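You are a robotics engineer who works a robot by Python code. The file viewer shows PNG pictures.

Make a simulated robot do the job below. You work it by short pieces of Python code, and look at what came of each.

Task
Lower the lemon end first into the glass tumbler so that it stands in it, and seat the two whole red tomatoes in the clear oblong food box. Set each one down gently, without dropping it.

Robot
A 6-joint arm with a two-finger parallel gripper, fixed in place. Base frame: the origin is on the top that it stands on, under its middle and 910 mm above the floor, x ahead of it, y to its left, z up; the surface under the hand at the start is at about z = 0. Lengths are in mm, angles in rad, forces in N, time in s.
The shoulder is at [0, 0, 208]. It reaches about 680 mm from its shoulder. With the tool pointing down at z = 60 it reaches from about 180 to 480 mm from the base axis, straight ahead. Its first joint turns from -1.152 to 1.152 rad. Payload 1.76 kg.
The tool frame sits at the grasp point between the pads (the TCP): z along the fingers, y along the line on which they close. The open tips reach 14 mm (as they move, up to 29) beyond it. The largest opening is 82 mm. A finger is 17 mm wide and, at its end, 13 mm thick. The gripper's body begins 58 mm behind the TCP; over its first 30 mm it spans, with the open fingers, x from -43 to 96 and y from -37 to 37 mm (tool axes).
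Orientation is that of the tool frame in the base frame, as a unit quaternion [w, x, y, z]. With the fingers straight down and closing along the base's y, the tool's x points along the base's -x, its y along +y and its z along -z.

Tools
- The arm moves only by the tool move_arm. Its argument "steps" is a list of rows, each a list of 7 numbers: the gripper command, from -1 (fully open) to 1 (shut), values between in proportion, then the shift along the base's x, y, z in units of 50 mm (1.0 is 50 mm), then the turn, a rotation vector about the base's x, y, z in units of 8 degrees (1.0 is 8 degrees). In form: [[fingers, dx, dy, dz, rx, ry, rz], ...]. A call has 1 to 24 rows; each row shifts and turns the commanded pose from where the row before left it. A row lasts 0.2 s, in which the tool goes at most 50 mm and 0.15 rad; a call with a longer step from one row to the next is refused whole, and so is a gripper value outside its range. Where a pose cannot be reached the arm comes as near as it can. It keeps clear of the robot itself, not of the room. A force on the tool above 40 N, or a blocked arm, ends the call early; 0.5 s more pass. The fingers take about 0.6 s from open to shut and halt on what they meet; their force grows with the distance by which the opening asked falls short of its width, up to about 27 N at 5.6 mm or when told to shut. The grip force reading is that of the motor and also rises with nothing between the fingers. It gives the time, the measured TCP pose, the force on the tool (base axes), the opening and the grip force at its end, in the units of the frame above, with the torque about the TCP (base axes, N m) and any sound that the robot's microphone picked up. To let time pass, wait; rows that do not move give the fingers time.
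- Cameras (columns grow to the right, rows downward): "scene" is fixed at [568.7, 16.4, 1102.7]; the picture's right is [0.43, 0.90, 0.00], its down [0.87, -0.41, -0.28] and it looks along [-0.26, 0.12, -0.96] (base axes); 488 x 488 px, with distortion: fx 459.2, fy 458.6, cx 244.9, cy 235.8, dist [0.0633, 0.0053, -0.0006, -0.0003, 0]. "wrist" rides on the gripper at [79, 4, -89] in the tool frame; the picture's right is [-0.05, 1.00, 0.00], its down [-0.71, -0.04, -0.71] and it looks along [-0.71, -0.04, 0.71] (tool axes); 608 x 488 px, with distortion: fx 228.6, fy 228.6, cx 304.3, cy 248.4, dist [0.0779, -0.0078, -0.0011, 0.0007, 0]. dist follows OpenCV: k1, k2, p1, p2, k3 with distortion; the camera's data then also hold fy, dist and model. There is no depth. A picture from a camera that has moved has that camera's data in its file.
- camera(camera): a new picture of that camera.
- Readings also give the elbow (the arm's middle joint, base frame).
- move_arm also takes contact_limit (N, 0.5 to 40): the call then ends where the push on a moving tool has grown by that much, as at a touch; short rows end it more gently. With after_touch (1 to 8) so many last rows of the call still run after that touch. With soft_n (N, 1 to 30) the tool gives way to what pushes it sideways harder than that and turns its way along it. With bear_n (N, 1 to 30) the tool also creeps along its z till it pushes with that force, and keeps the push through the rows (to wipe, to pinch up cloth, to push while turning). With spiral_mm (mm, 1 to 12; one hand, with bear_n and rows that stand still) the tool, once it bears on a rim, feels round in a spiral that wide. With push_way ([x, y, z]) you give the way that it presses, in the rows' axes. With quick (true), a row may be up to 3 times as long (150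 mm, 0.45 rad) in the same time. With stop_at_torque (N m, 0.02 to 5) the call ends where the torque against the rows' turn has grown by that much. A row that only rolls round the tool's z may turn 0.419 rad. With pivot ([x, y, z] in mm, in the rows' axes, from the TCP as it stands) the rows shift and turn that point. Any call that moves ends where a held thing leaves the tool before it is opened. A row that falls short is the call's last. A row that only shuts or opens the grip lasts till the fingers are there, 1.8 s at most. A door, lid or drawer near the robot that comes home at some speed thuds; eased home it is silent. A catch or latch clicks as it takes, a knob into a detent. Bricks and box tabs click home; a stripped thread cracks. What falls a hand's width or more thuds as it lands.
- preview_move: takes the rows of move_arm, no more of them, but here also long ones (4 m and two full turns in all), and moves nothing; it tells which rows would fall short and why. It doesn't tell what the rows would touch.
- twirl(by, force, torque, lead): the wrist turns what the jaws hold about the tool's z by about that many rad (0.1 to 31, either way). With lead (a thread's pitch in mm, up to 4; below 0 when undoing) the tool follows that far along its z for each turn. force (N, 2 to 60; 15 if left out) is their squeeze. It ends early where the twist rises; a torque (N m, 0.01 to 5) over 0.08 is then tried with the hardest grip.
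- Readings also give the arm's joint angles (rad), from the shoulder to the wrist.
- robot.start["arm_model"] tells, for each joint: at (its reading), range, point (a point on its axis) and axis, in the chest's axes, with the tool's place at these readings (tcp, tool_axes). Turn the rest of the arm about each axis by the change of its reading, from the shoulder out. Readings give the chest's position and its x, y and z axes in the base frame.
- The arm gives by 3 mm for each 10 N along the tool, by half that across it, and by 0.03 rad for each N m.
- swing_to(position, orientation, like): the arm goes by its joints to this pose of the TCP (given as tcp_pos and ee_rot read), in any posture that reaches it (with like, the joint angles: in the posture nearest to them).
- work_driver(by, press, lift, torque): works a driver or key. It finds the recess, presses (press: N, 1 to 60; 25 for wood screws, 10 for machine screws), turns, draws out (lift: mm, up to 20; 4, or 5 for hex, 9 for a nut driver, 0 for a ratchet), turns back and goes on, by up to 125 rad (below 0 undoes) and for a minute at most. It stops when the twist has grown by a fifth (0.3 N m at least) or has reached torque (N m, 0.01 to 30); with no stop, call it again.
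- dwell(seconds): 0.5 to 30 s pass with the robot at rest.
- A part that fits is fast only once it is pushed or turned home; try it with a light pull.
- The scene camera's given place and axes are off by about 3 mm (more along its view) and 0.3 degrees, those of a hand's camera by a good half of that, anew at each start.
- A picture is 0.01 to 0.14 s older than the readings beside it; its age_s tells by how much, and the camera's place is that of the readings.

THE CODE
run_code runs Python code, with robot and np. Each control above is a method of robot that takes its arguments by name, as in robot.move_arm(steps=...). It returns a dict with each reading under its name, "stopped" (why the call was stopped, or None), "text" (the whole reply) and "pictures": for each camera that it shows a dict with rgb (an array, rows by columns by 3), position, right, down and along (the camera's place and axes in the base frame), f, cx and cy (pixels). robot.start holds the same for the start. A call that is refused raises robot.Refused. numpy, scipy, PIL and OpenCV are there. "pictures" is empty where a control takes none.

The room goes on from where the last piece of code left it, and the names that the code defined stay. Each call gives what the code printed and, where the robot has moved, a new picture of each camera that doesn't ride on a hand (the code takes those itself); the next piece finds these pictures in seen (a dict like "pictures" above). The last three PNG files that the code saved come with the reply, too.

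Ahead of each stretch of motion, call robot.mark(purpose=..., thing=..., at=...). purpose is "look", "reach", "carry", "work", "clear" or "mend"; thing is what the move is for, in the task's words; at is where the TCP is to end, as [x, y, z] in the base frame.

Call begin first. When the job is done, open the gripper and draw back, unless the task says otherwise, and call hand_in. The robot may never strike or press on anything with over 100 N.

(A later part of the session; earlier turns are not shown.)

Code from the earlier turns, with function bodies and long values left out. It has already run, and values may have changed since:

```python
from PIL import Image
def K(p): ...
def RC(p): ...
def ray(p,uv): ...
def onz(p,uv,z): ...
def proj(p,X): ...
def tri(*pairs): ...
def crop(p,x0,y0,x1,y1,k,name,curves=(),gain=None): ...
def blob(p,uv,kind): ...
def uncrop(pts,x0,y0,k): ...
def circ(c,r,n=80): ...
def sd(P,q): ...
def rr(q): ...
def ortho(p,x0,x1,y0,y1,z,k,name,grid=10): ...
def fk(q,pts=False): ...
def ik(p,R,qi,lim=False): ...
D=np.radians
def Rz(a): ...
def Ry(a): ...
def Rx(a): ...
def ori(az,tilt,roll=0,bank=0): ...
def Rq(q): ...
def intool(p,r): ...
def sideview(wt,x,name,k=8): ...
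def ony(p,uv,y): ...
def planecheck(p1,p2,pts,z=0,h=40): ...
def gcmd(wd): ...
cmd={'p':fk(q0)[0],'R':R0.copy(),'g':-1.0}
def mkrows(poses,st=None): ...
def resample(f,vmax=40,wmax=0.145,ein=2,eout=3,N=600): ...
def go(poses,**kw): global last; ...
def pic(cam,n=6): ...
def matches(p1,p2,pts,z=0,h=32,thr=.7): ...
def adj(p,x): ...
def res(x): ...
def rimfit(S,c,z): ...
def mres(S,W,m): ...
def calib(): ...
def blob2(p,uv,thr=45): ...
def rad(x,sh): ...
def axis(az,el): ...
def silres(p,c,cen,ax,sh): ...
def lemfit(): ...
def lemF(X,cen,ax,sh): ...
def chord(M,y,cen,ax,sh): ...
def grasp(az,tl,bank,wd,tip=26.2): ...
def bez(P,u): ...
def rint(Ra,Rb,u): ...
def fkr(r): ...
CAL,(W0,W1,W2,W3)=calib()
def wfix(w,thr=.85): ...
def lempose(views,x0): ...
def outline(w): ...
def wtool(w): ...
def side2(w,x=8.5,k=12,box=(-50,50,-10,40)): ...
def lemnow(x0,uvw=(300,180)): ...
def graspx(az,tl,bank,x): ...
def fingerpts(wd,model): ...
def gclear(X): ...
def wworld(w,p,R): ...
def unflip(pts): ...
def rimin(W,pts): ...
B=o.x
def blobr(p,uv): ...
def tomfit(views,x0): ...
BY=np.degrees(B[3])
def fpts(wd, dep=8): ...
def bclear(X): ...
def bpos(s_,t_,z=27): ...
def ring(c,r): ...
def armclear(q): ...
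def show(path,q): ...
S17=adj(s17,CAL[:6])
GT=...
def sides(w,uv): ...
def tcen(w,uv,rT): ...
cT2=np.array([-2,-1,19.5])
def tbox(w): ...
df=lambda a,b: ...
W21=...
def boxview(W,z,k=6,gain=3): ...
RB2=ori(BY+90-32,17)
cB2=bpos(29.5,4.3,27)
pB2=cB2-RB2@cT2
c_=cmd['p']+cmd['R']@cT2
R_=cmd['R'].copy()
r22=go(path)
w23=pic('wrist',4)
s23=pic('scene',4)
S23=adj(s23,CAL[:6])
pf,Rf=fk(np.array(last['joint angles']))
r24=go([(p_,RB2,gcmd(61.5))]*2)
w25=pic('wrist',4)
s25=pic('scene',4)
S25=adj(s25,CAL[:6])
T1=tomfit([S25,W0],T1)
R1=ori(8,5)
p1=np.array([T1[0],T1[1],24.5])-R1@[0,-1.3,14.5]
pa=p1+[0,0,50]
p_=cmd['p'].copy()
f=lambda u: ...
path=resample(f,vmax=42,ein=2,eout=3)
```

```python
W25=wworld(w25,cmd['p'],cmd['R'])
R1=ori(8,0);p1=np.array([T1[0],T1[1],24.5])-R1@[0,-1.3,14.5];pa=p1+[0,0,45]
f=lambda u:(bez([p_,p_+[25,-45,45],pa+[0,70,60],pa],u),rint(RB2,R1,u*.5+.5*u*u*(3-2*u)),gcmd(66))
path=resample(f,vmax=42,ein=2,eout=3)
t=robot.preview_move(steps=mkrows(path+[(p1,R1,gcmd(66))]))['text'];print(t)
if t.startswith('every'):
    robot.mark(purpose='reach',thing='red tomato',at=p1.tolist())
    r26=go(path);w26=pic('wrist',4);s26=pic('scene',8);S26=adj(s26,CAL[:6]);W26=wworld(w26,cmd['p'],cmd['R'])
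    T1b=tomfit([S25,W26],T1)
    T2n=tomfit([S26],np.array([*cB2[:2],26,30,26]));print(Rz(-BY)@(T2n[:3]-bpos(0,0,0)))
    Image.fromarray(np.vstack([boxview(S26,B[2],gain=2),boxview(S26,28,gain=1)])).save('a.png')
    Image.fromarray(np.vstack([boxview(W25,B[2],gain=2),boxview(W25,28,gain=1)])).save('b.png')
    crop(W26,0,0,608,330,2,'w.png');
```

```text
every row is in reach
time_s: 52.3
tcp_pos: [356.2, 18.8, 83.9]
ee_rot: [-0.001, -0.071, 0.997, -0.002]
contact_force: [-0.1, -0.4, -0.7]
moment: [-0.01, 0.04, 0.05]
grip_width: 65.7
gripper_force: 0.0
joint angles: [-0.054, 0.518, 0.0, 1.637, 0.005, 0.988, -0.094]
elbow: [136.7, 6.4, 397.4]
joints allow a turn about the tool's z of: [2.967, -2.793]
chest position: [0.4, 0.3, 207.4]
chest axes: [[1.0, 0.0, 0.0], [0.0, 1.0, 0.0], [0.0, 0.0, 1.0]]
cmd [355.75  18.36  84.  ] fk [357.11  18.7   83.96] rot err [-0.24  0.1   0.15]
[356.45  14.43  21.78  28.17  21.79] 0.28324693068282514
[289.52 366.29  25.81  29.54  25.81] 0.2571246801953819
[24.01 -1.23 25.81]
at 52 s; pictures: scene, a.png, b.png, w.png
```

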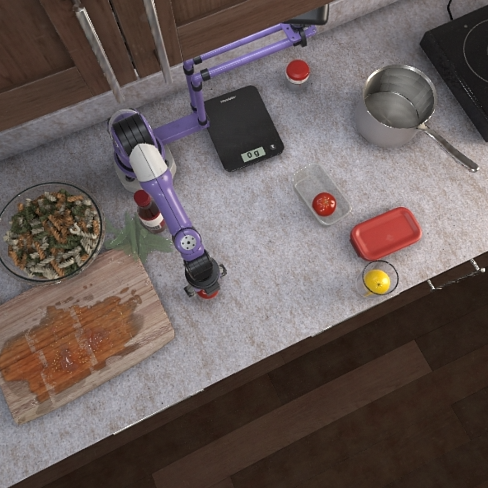

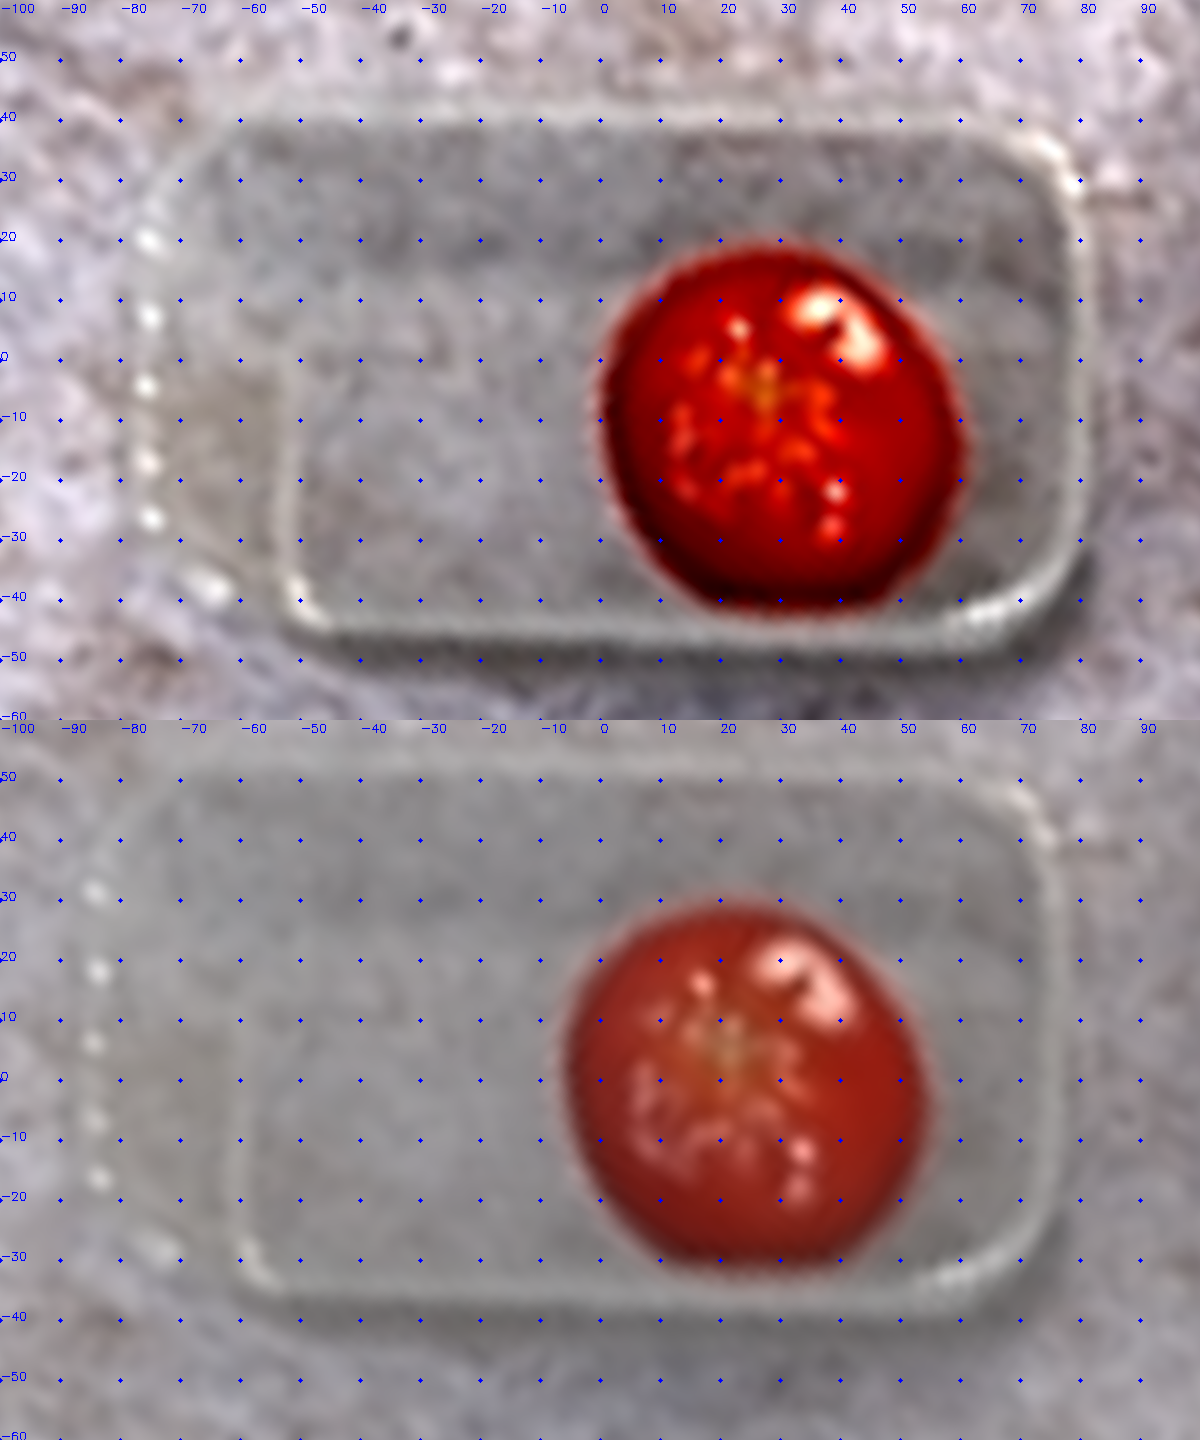

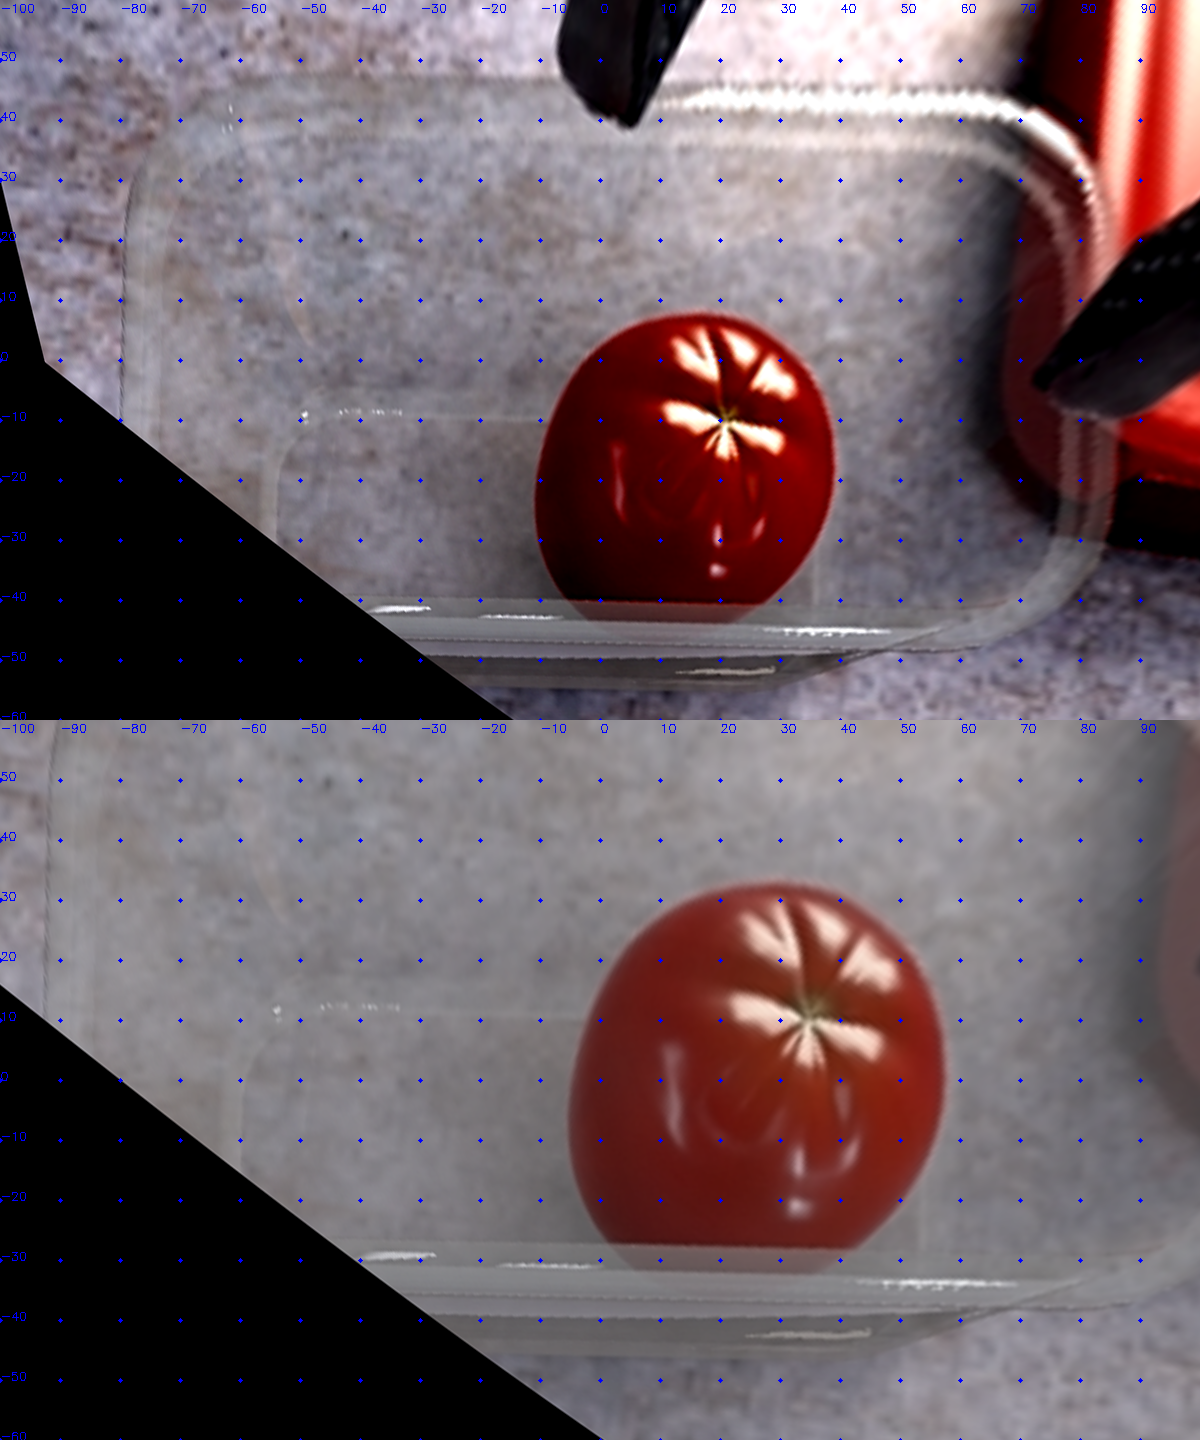

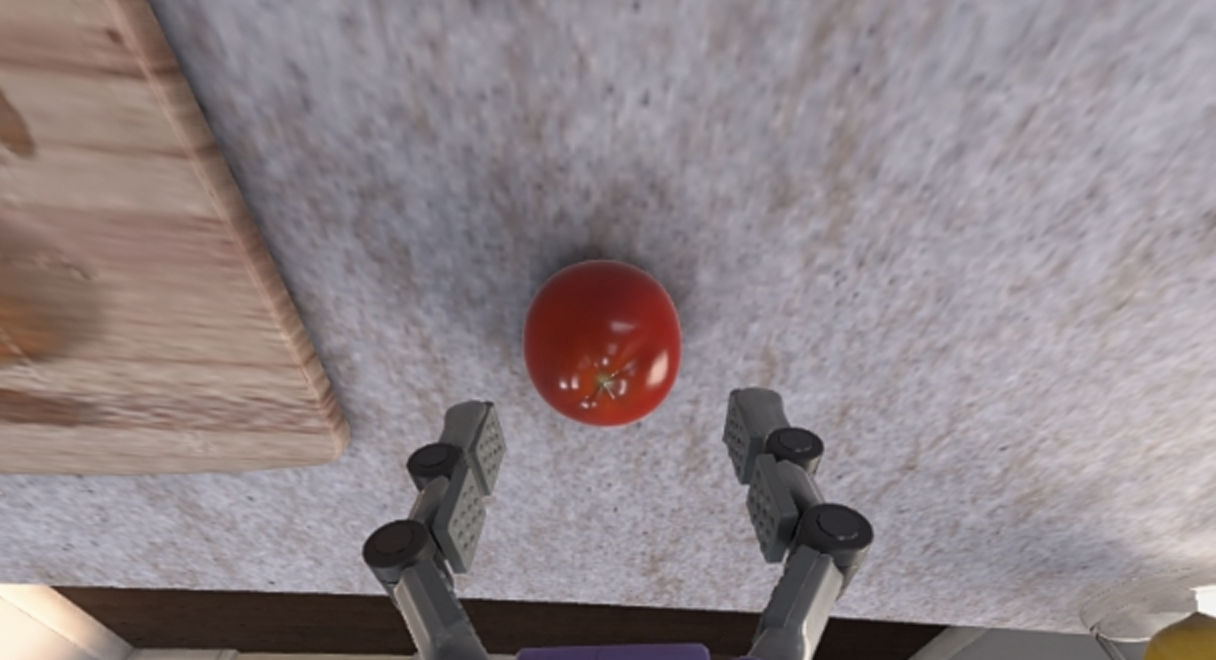

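```python
B0=B.copy();BY0=BY
B=B0.copy();B[:2]+=(Rz(BY0)@[2.4,-1.0,0])[:2];B[3]-=D(.9);B[5]-=.8;BY=np.degrees(B[3])
c2=np.array([T2n[0],T2n[1],28.]);print(Rz(-BY)@(c2-bpos(0,0,0)))
cs2=onz(S26,blobr(S26,proj(S26,c2)[0]),28)-c2;an2=np.arctan2(cs2[:,1],cs2[:,0]);o_=np.argsort(an2);an2=an2[o_];rd2=np.linalg.norm(cs2[o_,:2],axis=1)
def tclear(X):
    d=X-c2;d[:,2]=np.maximum(d[:,2],0)/.8
    return (np.linalg.norm(d,axis=1)-np.interp(np.arctan2(d[:,1],d[:,0]),an2,rd2)).min()
def ev(phi,s1,t1,wd,dep,tilt=0,bank=0):
    c1=bpos(s1,t1,27.5);X=c1+fpts(wd,dep)@ori(BY+90+phi,tilt,0,bank).T
    return np.array([bclear(X),bclear(ring(c1,27)),tclear(X),tclear(ring(c1,27))])
for dep in(4,8):
  for phi in(-90,-75,-60,-55,-50,-45,-40,40,45,50):
    b=max((ev(phi,s1,t1,55.5,dep).min(),s1,t1) for s1 in range(-44,-28) for t1 in range(-5,6))
    print(dep,phi,np.array(b),ev(phi,b[1],b[2],55.5,dep))
```

```text
[21.61  0.11 28.  ]
4 -90 [ -3.78 -37.     0.  ] [-3.78  8.4  25.69  2.35]
4 -75 [ -4.89 -34.     0.  ] [-4.89 10.34 17.69 -0.63]
4 -60 [ -2.98 -37.     0.  ] [-2.98  8.4  12.91  2.35]
4 -55 [ -1.69 -34.     0.  ] [-1.69 10.34  7.54 -0.63]
4 -50 [ -0.13 -35.     0.  ] [-0.13 10.34  5.01  0.37]
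4 -45 [  0.58 -36.    -1.  ] [0.58 9.34 2.86 1.3 ]
4 -40 [  0.01 -35.    -4.  ] [0.01 6.34 0.69 0.55]
4 40 [ -0.49 -35.     4.  ] [ 0.01  6.34 -0.49  0.47]
4 45 [  0.58 -36.     1.  ] [0.58 9.34 1.45 0.96]
4 50 [ -0.13 -35.     0.  ] [-0.13 10.34  3.13  0.37]
8 -90 [ -4.2 -37.    0. ] [-4.2   8.4  25.69  2.35]
8 -75 [ -5.31 -34.     0.  ] [-5.31 10.34 17.69 -0.63]
8 -60 [ -3.4 -37.    0. ] [-3.4   8.4  12.91  2.35]
8 -55 [ -2.11 -34.     0.  ] [-2.11 10.34  7.54 -0.63]
8 -50 [ -0.55 -35.     0.  ] [-0.55 10.34  5.01  0.37]
8 -45 [  0.37 -35.     0.  ] [ 0.83 10.34  1.45  0.37]
8 -40 [ -0.38 -35.    -3.  ] [-0.38  7.34 -0.01  0.43]
8 40 [ -0.49 -35.     4.  ] [-0.41  6.34 -0.49  0.47]
8 45 [  0.17 -36.     1.  ] [0.17 9.34 1.45 0.96]
8 50 [ -0.55 -35.     0.  ] [-0.55 10.34  3.13  0.37]
at 52 s; pictures: none, as the robot has not moved
```

```python
p1=np.array([355.8,14.4,24.5])-R1@[0,-1.3,16]
p_=cmd['p'].copy()
robot.mark(purpose='reach',thing='red tomato',at=p1.tolist())
r27=go([(p_+(p1-p_)*[v,v,u],R1,gcmd(66)) for u,v in((.14,.4),(.42,.9),(.72,1),(.92,1),(1,1))]);w27=pic('wrist',2)
GT=gcmd(48.5)
if not r27['stopped'] and np.linalg.norm(r27['contact_force'])<2:
    r28=go([(p1,R1,GT)]*2);w28=pic('wrist',2);ims=[w27,w28]
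    if not r28['stopped'] and r28['gripper_force']>6:
        robot.mark(purpose='carry',thing='red tomato',at=bpos(-36,-1,46).tolist())
        r29=go([(p1+np.array([0,4*u*u,18*u]),R1,GT) for u in(.2,.55,1)]);w29=pic('wrist',2);ims.append(w29)
    Image.fromarray(np.hstack([crop(x,205,130,405,330,2,None) for x in ims])).save('w.png')
    for x in ims:print(tbox(x))
```

```text
time_s: 53.6
tcp_pos: [355.3, 15.7, 40.8]
ee_rot: [-0.001, -0.071, 0.997, -0.002]
contact_force: [0.3, 0.6, -0.1]
moment: [0.04, -0.01, 0.04]
grip_width: 65.7
gripper_force: 0.1
joint angles: [-0.047, 0.616, 0.0, 1.679, 0.007, 0.846, -0.101]
elbow: [153.0, 9.1, 383.3]
joints allow a turn about the tool's z of: [2.967, -2.793]
chest position: [0.4, 0.3, 207.4]
chest axes: [[1.0, 0.0, 0.0], [0.0, 1.0, 0.0], [0.0, 0.0, 1.0]]
cmd [355.62  15.69  40.5 ] fk [356.89  15.71  39.97] rot err [-0.24  0.1   0.15]
time_s: 55.2
tcp_pos: [355.9, 16.1, 41.4]
ee_rot: [-0.001, -0.071, 0.997, -0.003]
contact_force: [-0.2, 0.3, 2.6]
mean force: [-0.31, 0.03, 1.95]
moment: [-0.01, 0.01, -0.02]
grip_width: 50.7
gripper_force: 9.4
joint angles: [-0.047, 0.613, 0.0, 1.679, 0.009, 0.85, -0.101]
elbow: [153.0, 9.1, 383.3]
joints allow a turn about the tool's z of: [2.967, -2.793]
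chest position: [0.4, 0.3, 207.4]
chest axes: [[1.0, 0.0, 0.0], [0.0, 1.0, 0.0], [0.0, 0.0, 1.0]]
cmd [355.62  15.69  40.5 ] fk [356.63  15.35  41.05] rot err [-0.35  0.09  0.15]
time_s: 56.1
tcp_pos: [355.6, 19.3, 59.3]
ee_rot: [0.0, -0.071, 0.997, -0.003]
contact_force: [-0.7, -0.5, 0.1]
moment: [0.01, 0.01, 0.01]
grip_width: 50.5
gripper_force: 9.0
joint angles: [-0.058, 0.569, 0.0, 1.672, 0.009, 0.901, -0.093]
elbow: [147.4, 3.6, 388.8]
joints allow a turn about the tool's z of: [2.967, -2.793]
chest position: [0.4, 0.3, 207.4]
chest axes: [[1.0, 0.0, 0.0], [0.0, 1.0, 0.0], [0.0, 0.0, 1.0]]
cmd [355.62  19.69  58.5 ] fk [355.81  19.3   58.18] rot err [-0.34 -0.02  0.15]
[258.38 352.62 163.12 256.88]
[261.12 352.88 161.12 255.62]
[261.38 352.88 161.12 256.12]
at 56 s; pictures: scene, w.png
```

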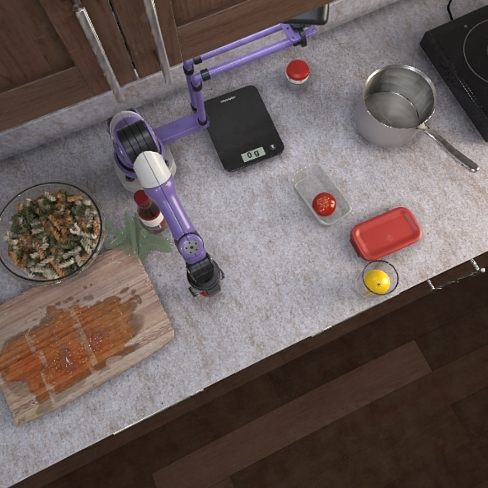

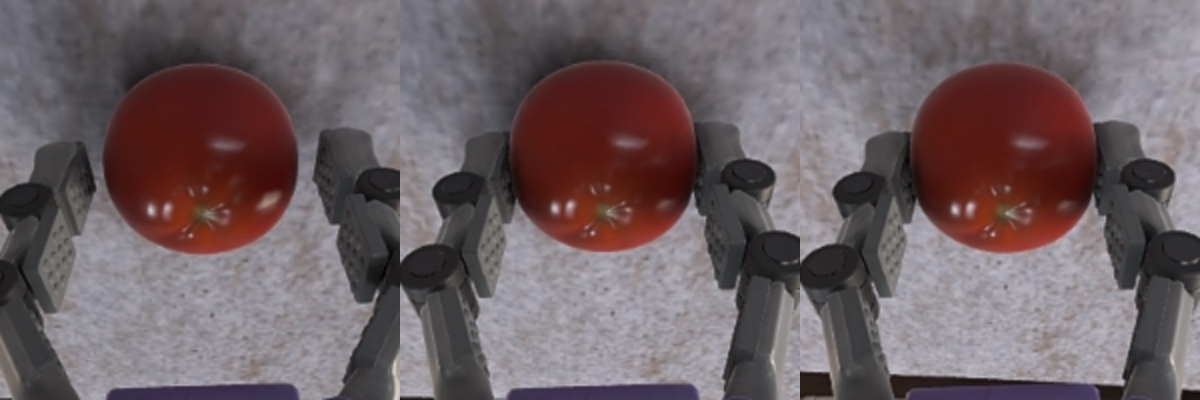

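```python
cT1=np.array([-.5,-1.0,18.8])
RB1=ori(BY+90-44,0);cB1=bpos(-36,-1,26.5);pB1=cB1-RB1@cT1
pa=pB1+[0,0,65];p_=cmd['p'].copy()
f=lambda u:(bez([p_,p_+[0,40,75],pa+[50,-70,30],pa],u),rint(R1,RB1,u*.5+.5*u*u*(3-2*u)),GT)
path=resample(f,vmax=40,ein=2,eout=3)
for p,R,g in path[-6:]:
    c=p+R@cT1;print(c,sd(c[None],B))
t=robot.preview_move(steps=mkrows(path+[(pB1,RB1,GT)]))['text'];print(t)
if t.startswith('every'):
    robot.mark(purpose='carry',thing='red tomato',at=pB1.tolist())
    r30=go(path);w30=pic('wrist',6);s30=pic('scene',6);S30=adj(s30,CAL[:6]);W30=wworld(w30,cmd['p'],cmd['R']);print(tbox(w30))
    crop(W30,0,0,608,330,2,'w.png',[rr(B),circ(c2,30)])
    Image.fromarray(np.vstack([boxview(W30,B[2],gain=2),boxview(W30,28,gain=1)])).save('b.png')
```

```text
[288.   244.61 108.1 ] [77.92]
[274.04 278.2  106.78] [42.73]
[258.92 311.12 103.22] [8.06]
[246.51 334.99  98.64] [-17.29]
[237.46 350.16  94.26] [-33.54]
[232.61 357.34  91.5 ] [-41.32]
every row is in reach
time_s: 59.1
tcp_pos: [230.7, 358.1, 109.7]
ee_rot: [0.0, -0.452, 0.892, 0.001]
contact_force: [-0.1, 0.0, -0.6]
moment: [-0.02, 0.02, 0.0]
grip_width: 50.5
gripper_force: 8.8
joint angles: [-0.995, 0.778, 0.0, 1.091, -0.007, 1.269, 0.063]
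elbow: [98.8, 151.4, 358.3]
joints allow a turn about the tool's z of: [2.967, -2.967]
chest position: [0.4, 0.3, 207.4]
chest axes: [[1.0, 0.0, 0.0], [0.0, 1.0, 0.0], [0.0, 0.0, 1.0]]
cmd [231.5  357.53 110.3 ] fk [231.73 357.89 110.11] rot err [ 0.1   0.05 -0.09]
[223.38 352.62 160.88 255.62]
at 59 s; pictures: scene, w.png, b.png
```

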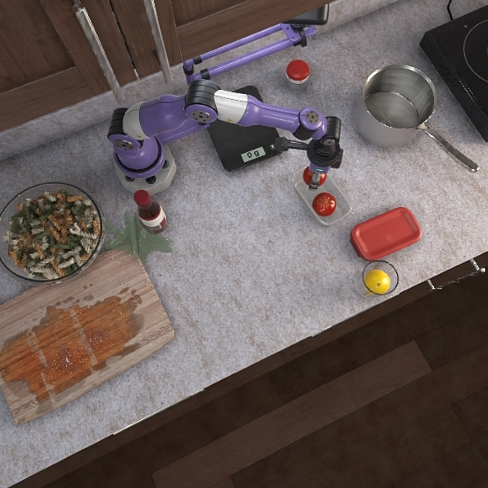

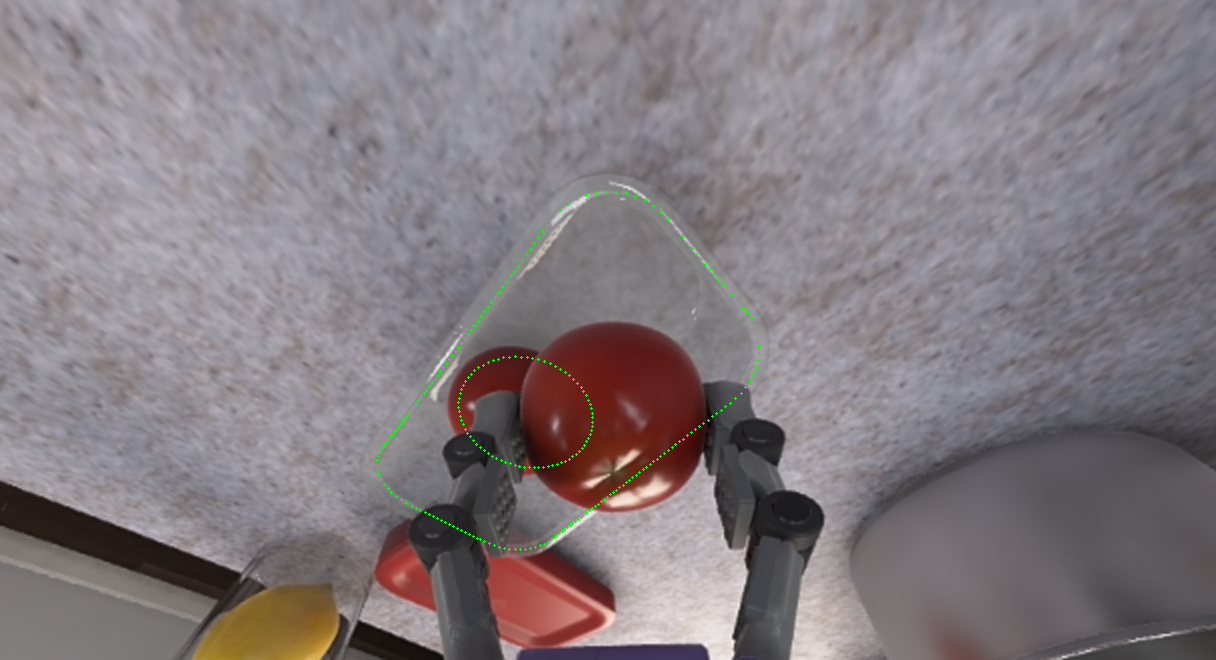

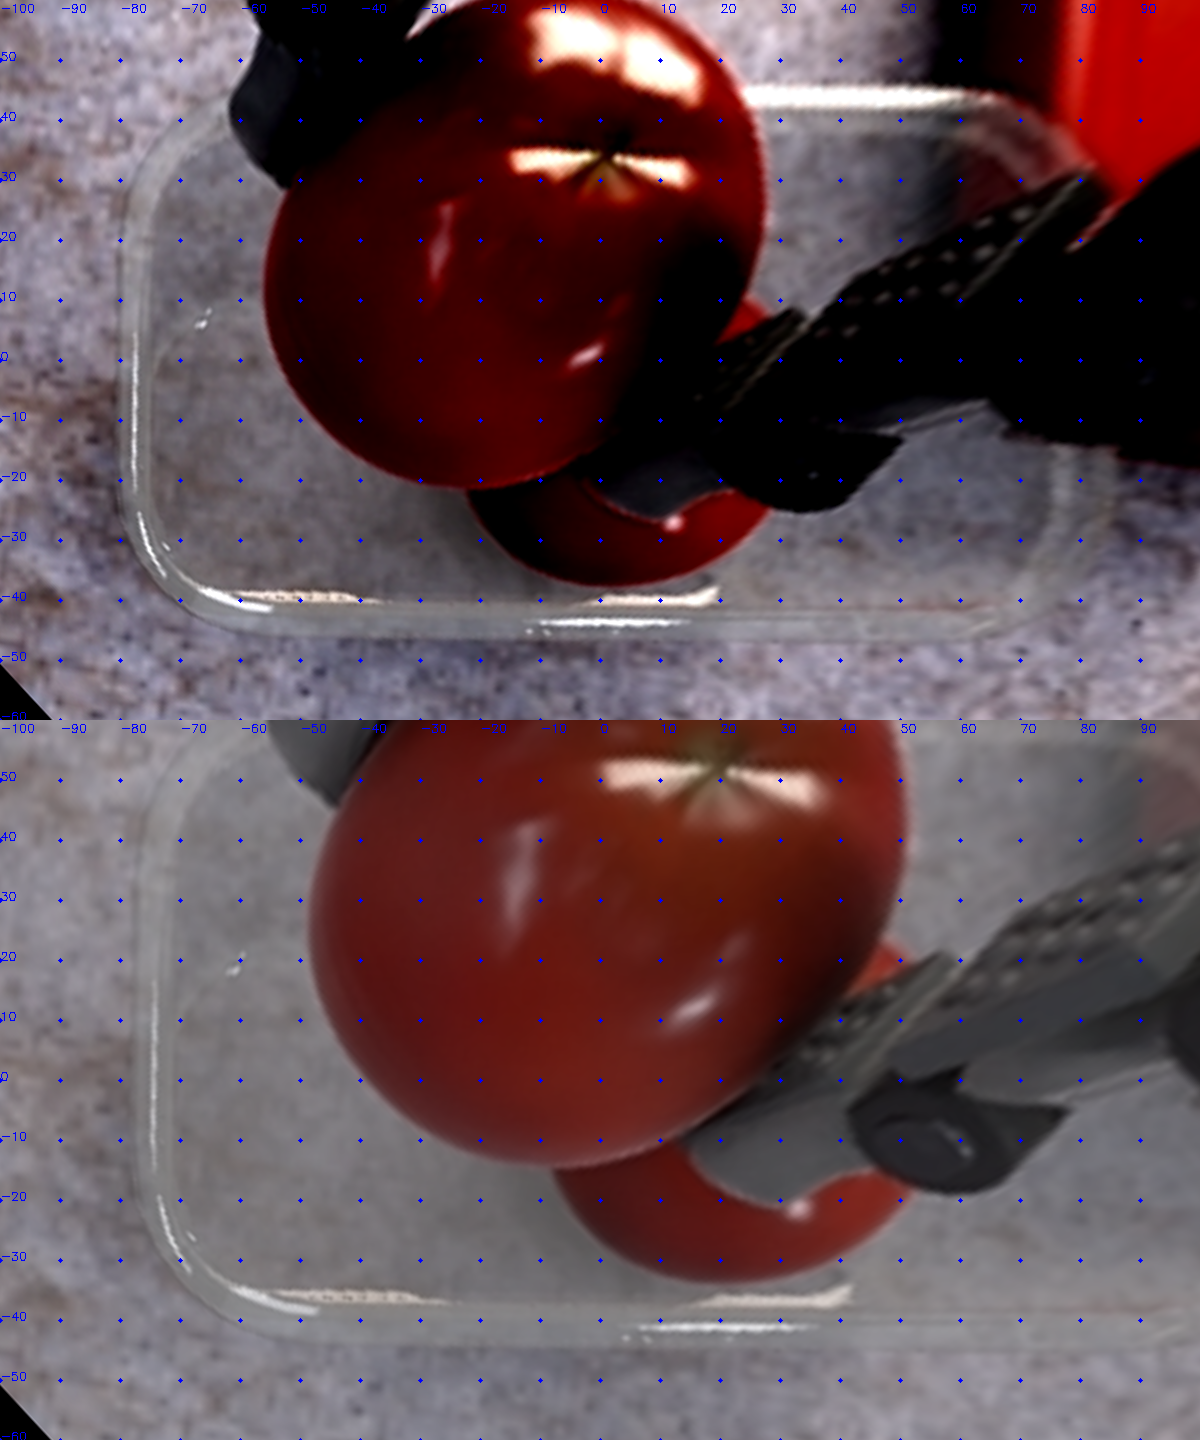

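```python
cB1=bpos(-35.7,-1.2,26.5);pB1=cB1-RB1@cT1
r31=go([(pB1+[0,0,z-26.5],RB1,GT) for z in(86,76,65,56,50)])
if not r31['stopped'] and np.linalg.norm(np.array(r31['contact_force'])-[0,0,-.8])<2:
    r32=go([(pB1+[0,0,z-26.5],RB1,GT) for z in(46.5,43,39.5,36.5,34,32,30.3,29,28,27,26,25,24,23,22)],contact_limit=2.0)
w32=pic('wrist',4);s32=pic('scene',4);S32=adj(s32,CAL[:6])
pf,Rf=fk(np.array(last['joint angles']));print('centre',pf+Rf@cT1)
crop(wworld(w32,pf,Rf),100,0,508,330,3,'w.png',[rr(B)]);crop(S32,270,140,380,250,9,'a.png',[rr(B)]);
```

```text
time_s: 60.4
tcp_pos: [231.9, 357.1, 69.9]
ee_rot: [-0.001, -0.452, 0.892, 0.002]
contact_force: [0.0, -0.2, -1.2]
moment: [0.02, -0.04, -0.02]
grip_width: 50.5
gripper_force: 9.1
joint angles: [-0.993, 0.84, 0.0, 1.157, -0.007, 1.143, 0.059]
elbow: [102.6, 159.8, 344.8]
joints allow a turn about the tool's z of: [2.967, -2.967]
chest position: [0.4, 0.3, 207.4]
chest axes: [[1.0, 0.0, 0.0], [0.0, 1.0, 0.0], [0.0, 0.0, 1.0]]
cmd [231.83 357.37  68.8 ] fk [232.31 357.52  67.74] rot err [ 0.15  0.21 -0.09]
time_s: 63.3
tcp_pos: [232.7, 358.6, 45.3]
ee_rot: [-0.001, -0.452, 0.892, 0.002]
contact_force: [-0.4, -1.4, 0.3]
moment: [0.04, -0.01, -0.05]
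grip_width: 50.5
gripper_force: 8.7
joint angles: [-0.993, 0.88, 0.0, 1.178, -0.005, 1.08, 0.058]
elbow: [105.4, 163.8, 336.4]
joints allow a turn about the tool's z of: [2.967, -2.967]
chest position: [0.4, 0.3, 207.4]
chest axes: [[1.0, 0.0, 0.0], [0.0, 1.0, 0.0], [0.0, 0.0, 1.0]]
stopped in row 12: the force on the tool changed by as much as was asked; the commanded pose now lies on the row's line, as far along as the tool got
cmd [232.7 358.6  45.3] fk [232.65 357.65  45.78] rot err [0. 0. 0.]
centre [233.75 357.55  26.98]
at 63 s; pictures: scene, w.png, a.png
```

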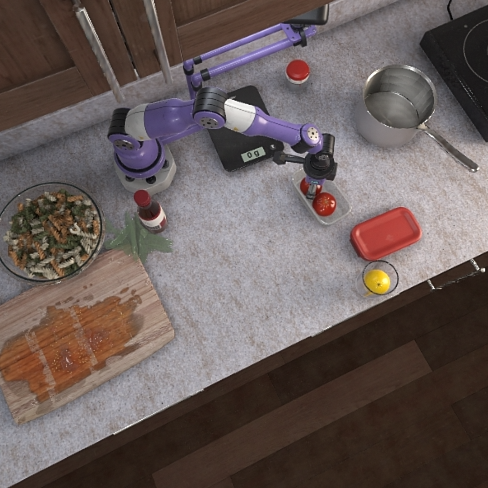

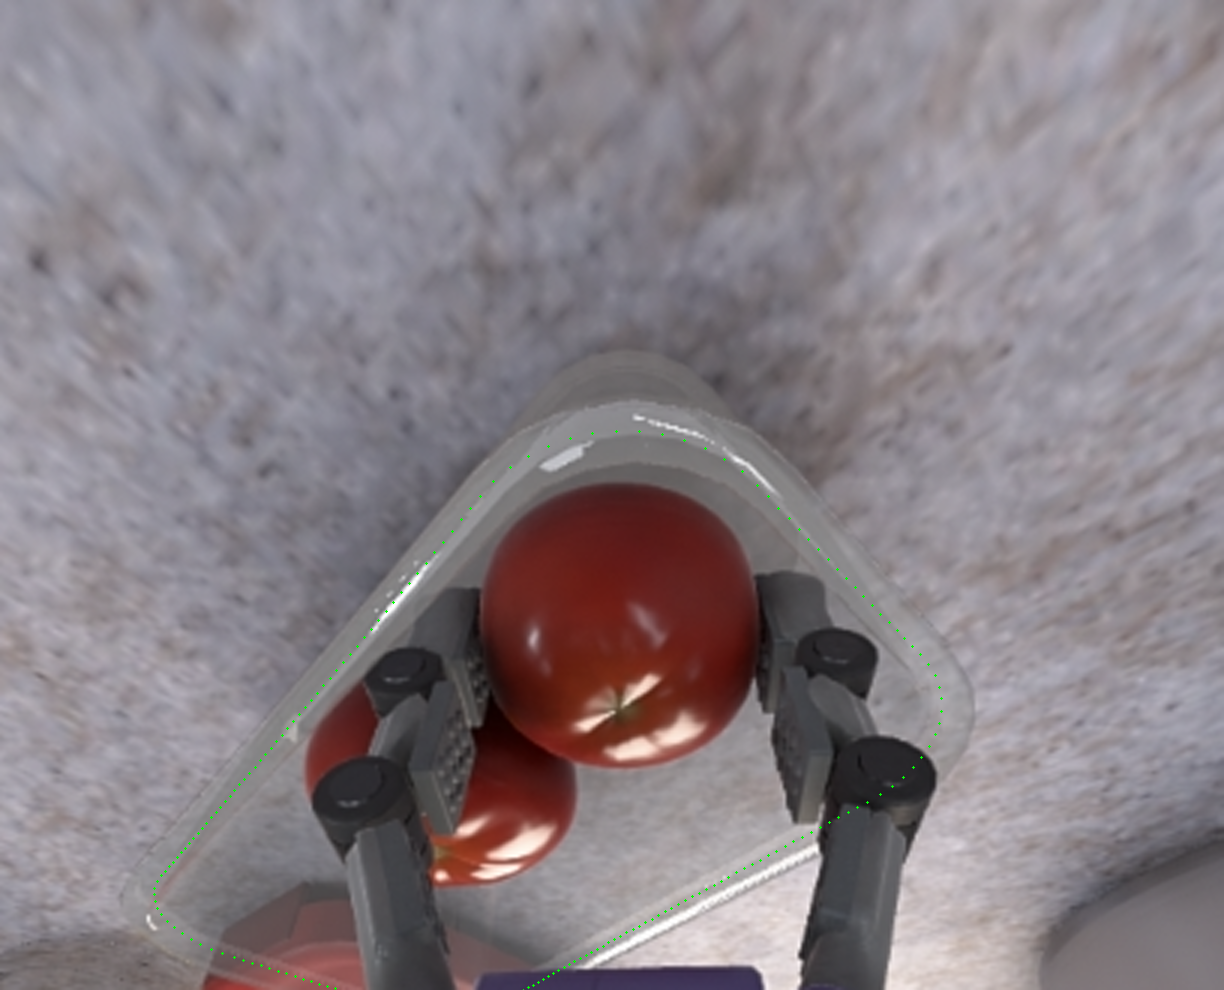

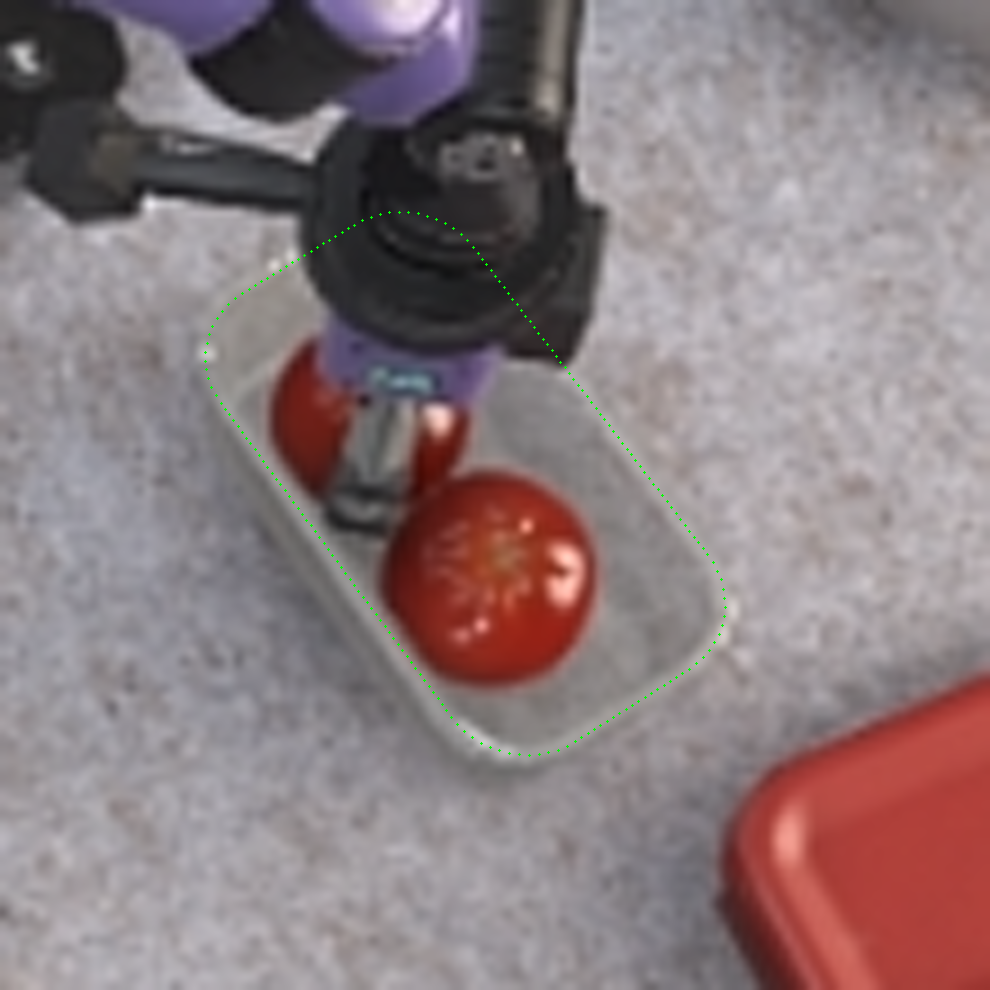

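```python
cmd['p']=np.array([pB1[0],pB1[1],45.5]);cmd['R']=RB1.copy();p_=cmd['p'].copy()
pend=p_+[-8,-22,115]
robot.mark(purpose='clear',thing='red tomato',at=pend.tolist())
r33=go([(p_,RB1,gcmd(54.3))]*2)
if r33['grip_width']>52.5 and r33['gripper_force']<2:
    r34=go([(p_+[0,0,z],RB1,gcmd(54.3)) for z in(2.5,7,13,20)])
w34=pic('wrist',4);s34=pic('scene',4);S34=adj(s34,CAL[:6])
crop(wworld(w34,cmd['p'],cmd['R']),100,0,508,330,3,'w.png',[rr(B)]);crop(S34,270,140,380,250,9,'a.png',[rr(B)]);
```

```text
time_s: 64.3
tcp_pos: [232.6, 358.6, 45.7]
ee_rot: [-0.001, -0.452, 0.892, 0.002]
contact_force: [-0.1, -0.1, 1.3]
mean force: [0.02, -0.24, 0.41]
moment: [0.0, 0.01, -0.02]
grip_width: 52.9
gripper_force: 2.5
joint angles: [-0.991, 0.88, 0.0, 1.178, -0.007, 1.082, 0.059]
elbow: [105.4, 163.8, 336.4]
joints allow a turn about the tool's z of: [2.967, -2.967]
chest position: [0.4, 0.3, 207.4]
chest axes: [[1.0, 0.0, 0.0], [0.0, 1.0, 0.0], [0.0, 0.0, 1.0]]
cmd [231.83 357.37  45.5 ] fk [232.91 357.02  45.78] rot err [ 0.15  0.21 -0.09]
at 64 s; pictures: scene, w.png, a.png
```

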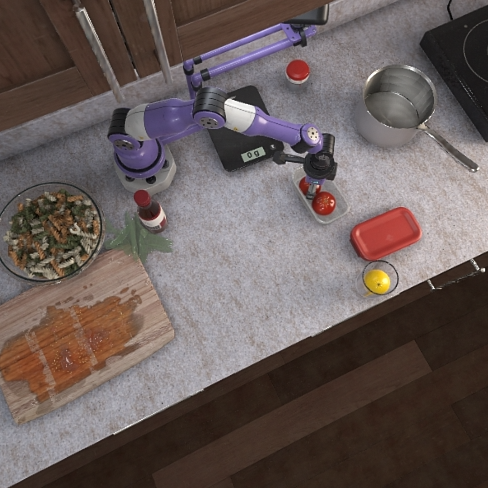

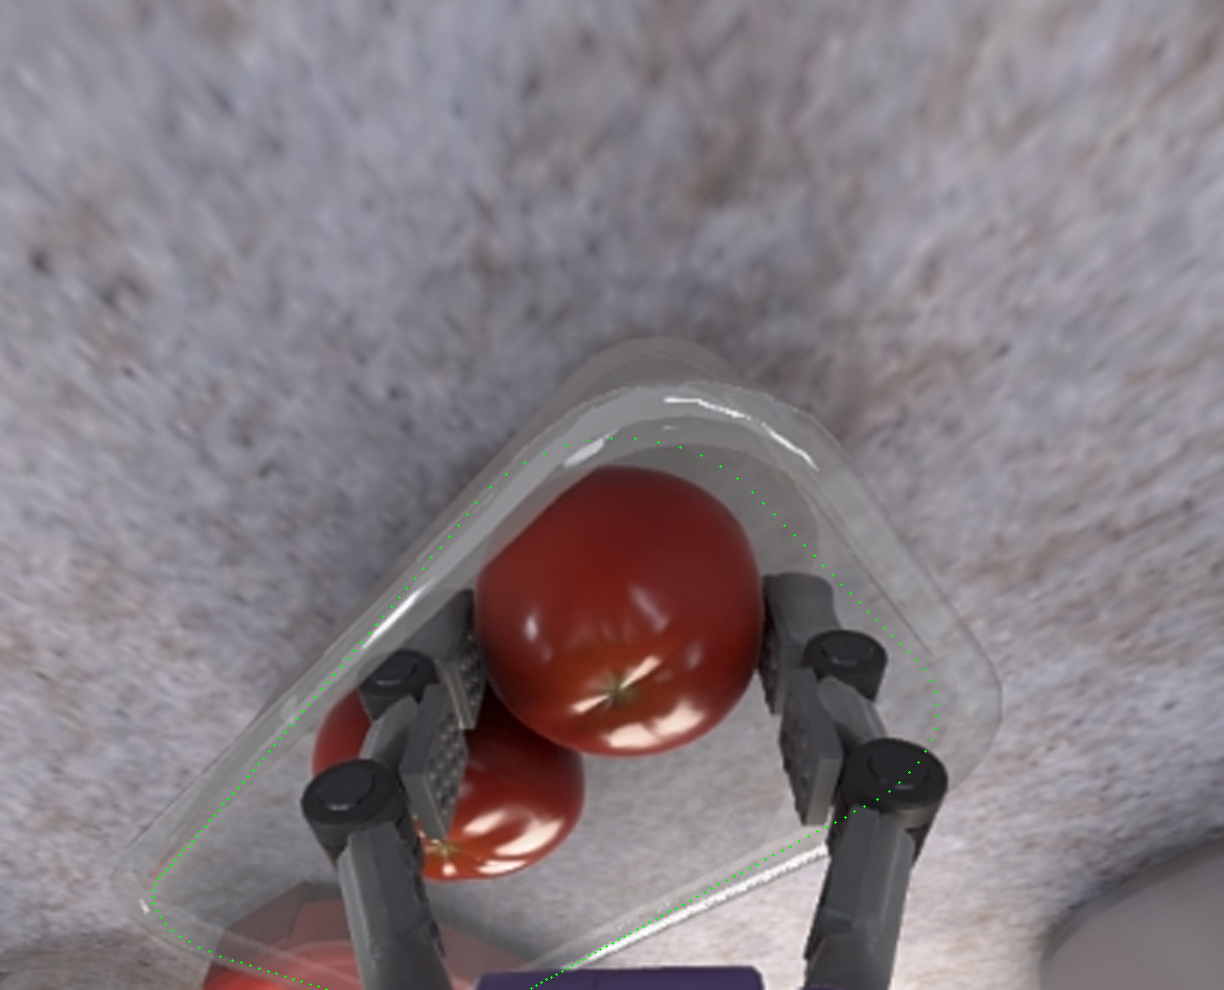

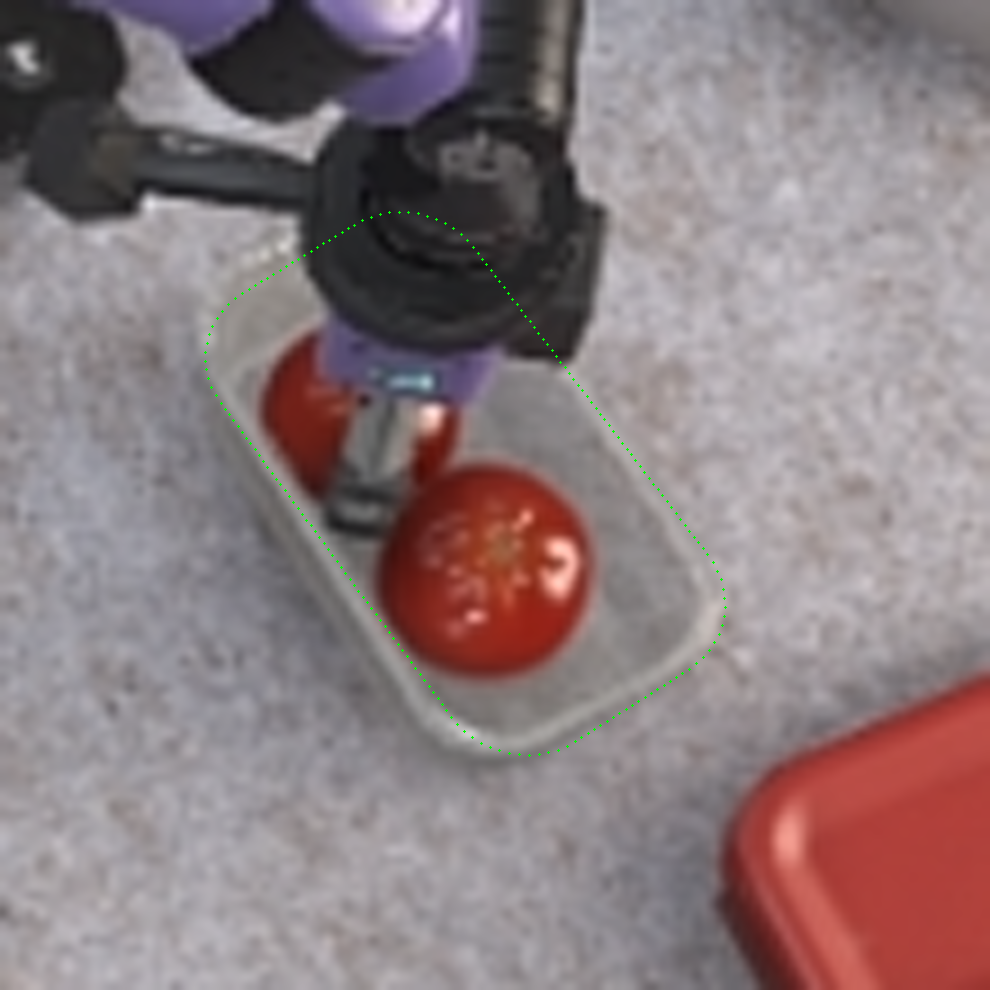

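```python
p_=cmd['p'].copy();d=Rz(BY)@[-1.5,0,1.5]
r34=go([(p_+d*[u,u,u*u],Rz(6.5*u)@RB1,gcmd(54.3)) for u in(.3,.7,1)])
w34=pic('wrist',4);s34=pic('scene',4);S34=adj(s34,CAL[:6])
crop(wworld(w34,cmd['p'],cmd['R']),100,0,508,330,3,'w.png',[rr(B)]);crop(S34,270,140,380,250,9,'a.png',[rr(B)]);
```

```text
time_s: 65.3
tcp_pos: [230.1, 357.5, 46.8]
ee_rot: [0.002, -0.503, 0.864, 0.0]
contact_force: [0.0, -0.3, -1.4]
moment: [-0.02, 0.01, -0.05]
grip_width: 52.9
gripper_force: 2.6
joint angles: [-0.998, 0.871, 0.0, 1.19, -0.002, 1.077, -0.056]
elbow: [106.4, 160.5, 338.8]
joints allow a turn about the tool's z of: [2.967, -2.967]
chest position: [0.4, 0.3, 207.4]
chest axes: [[1.0, 0.0, 0.0], [0.0, 1.0, 0.0], [0.0, 0.0, 1.0]]
cmd [230.34 357.17  47.  ] fk [230.45 357.37  46.82] rot err [ 0.12 -0.2   0.08]
at 65 s; pictures: scene, w.png, a.png
```

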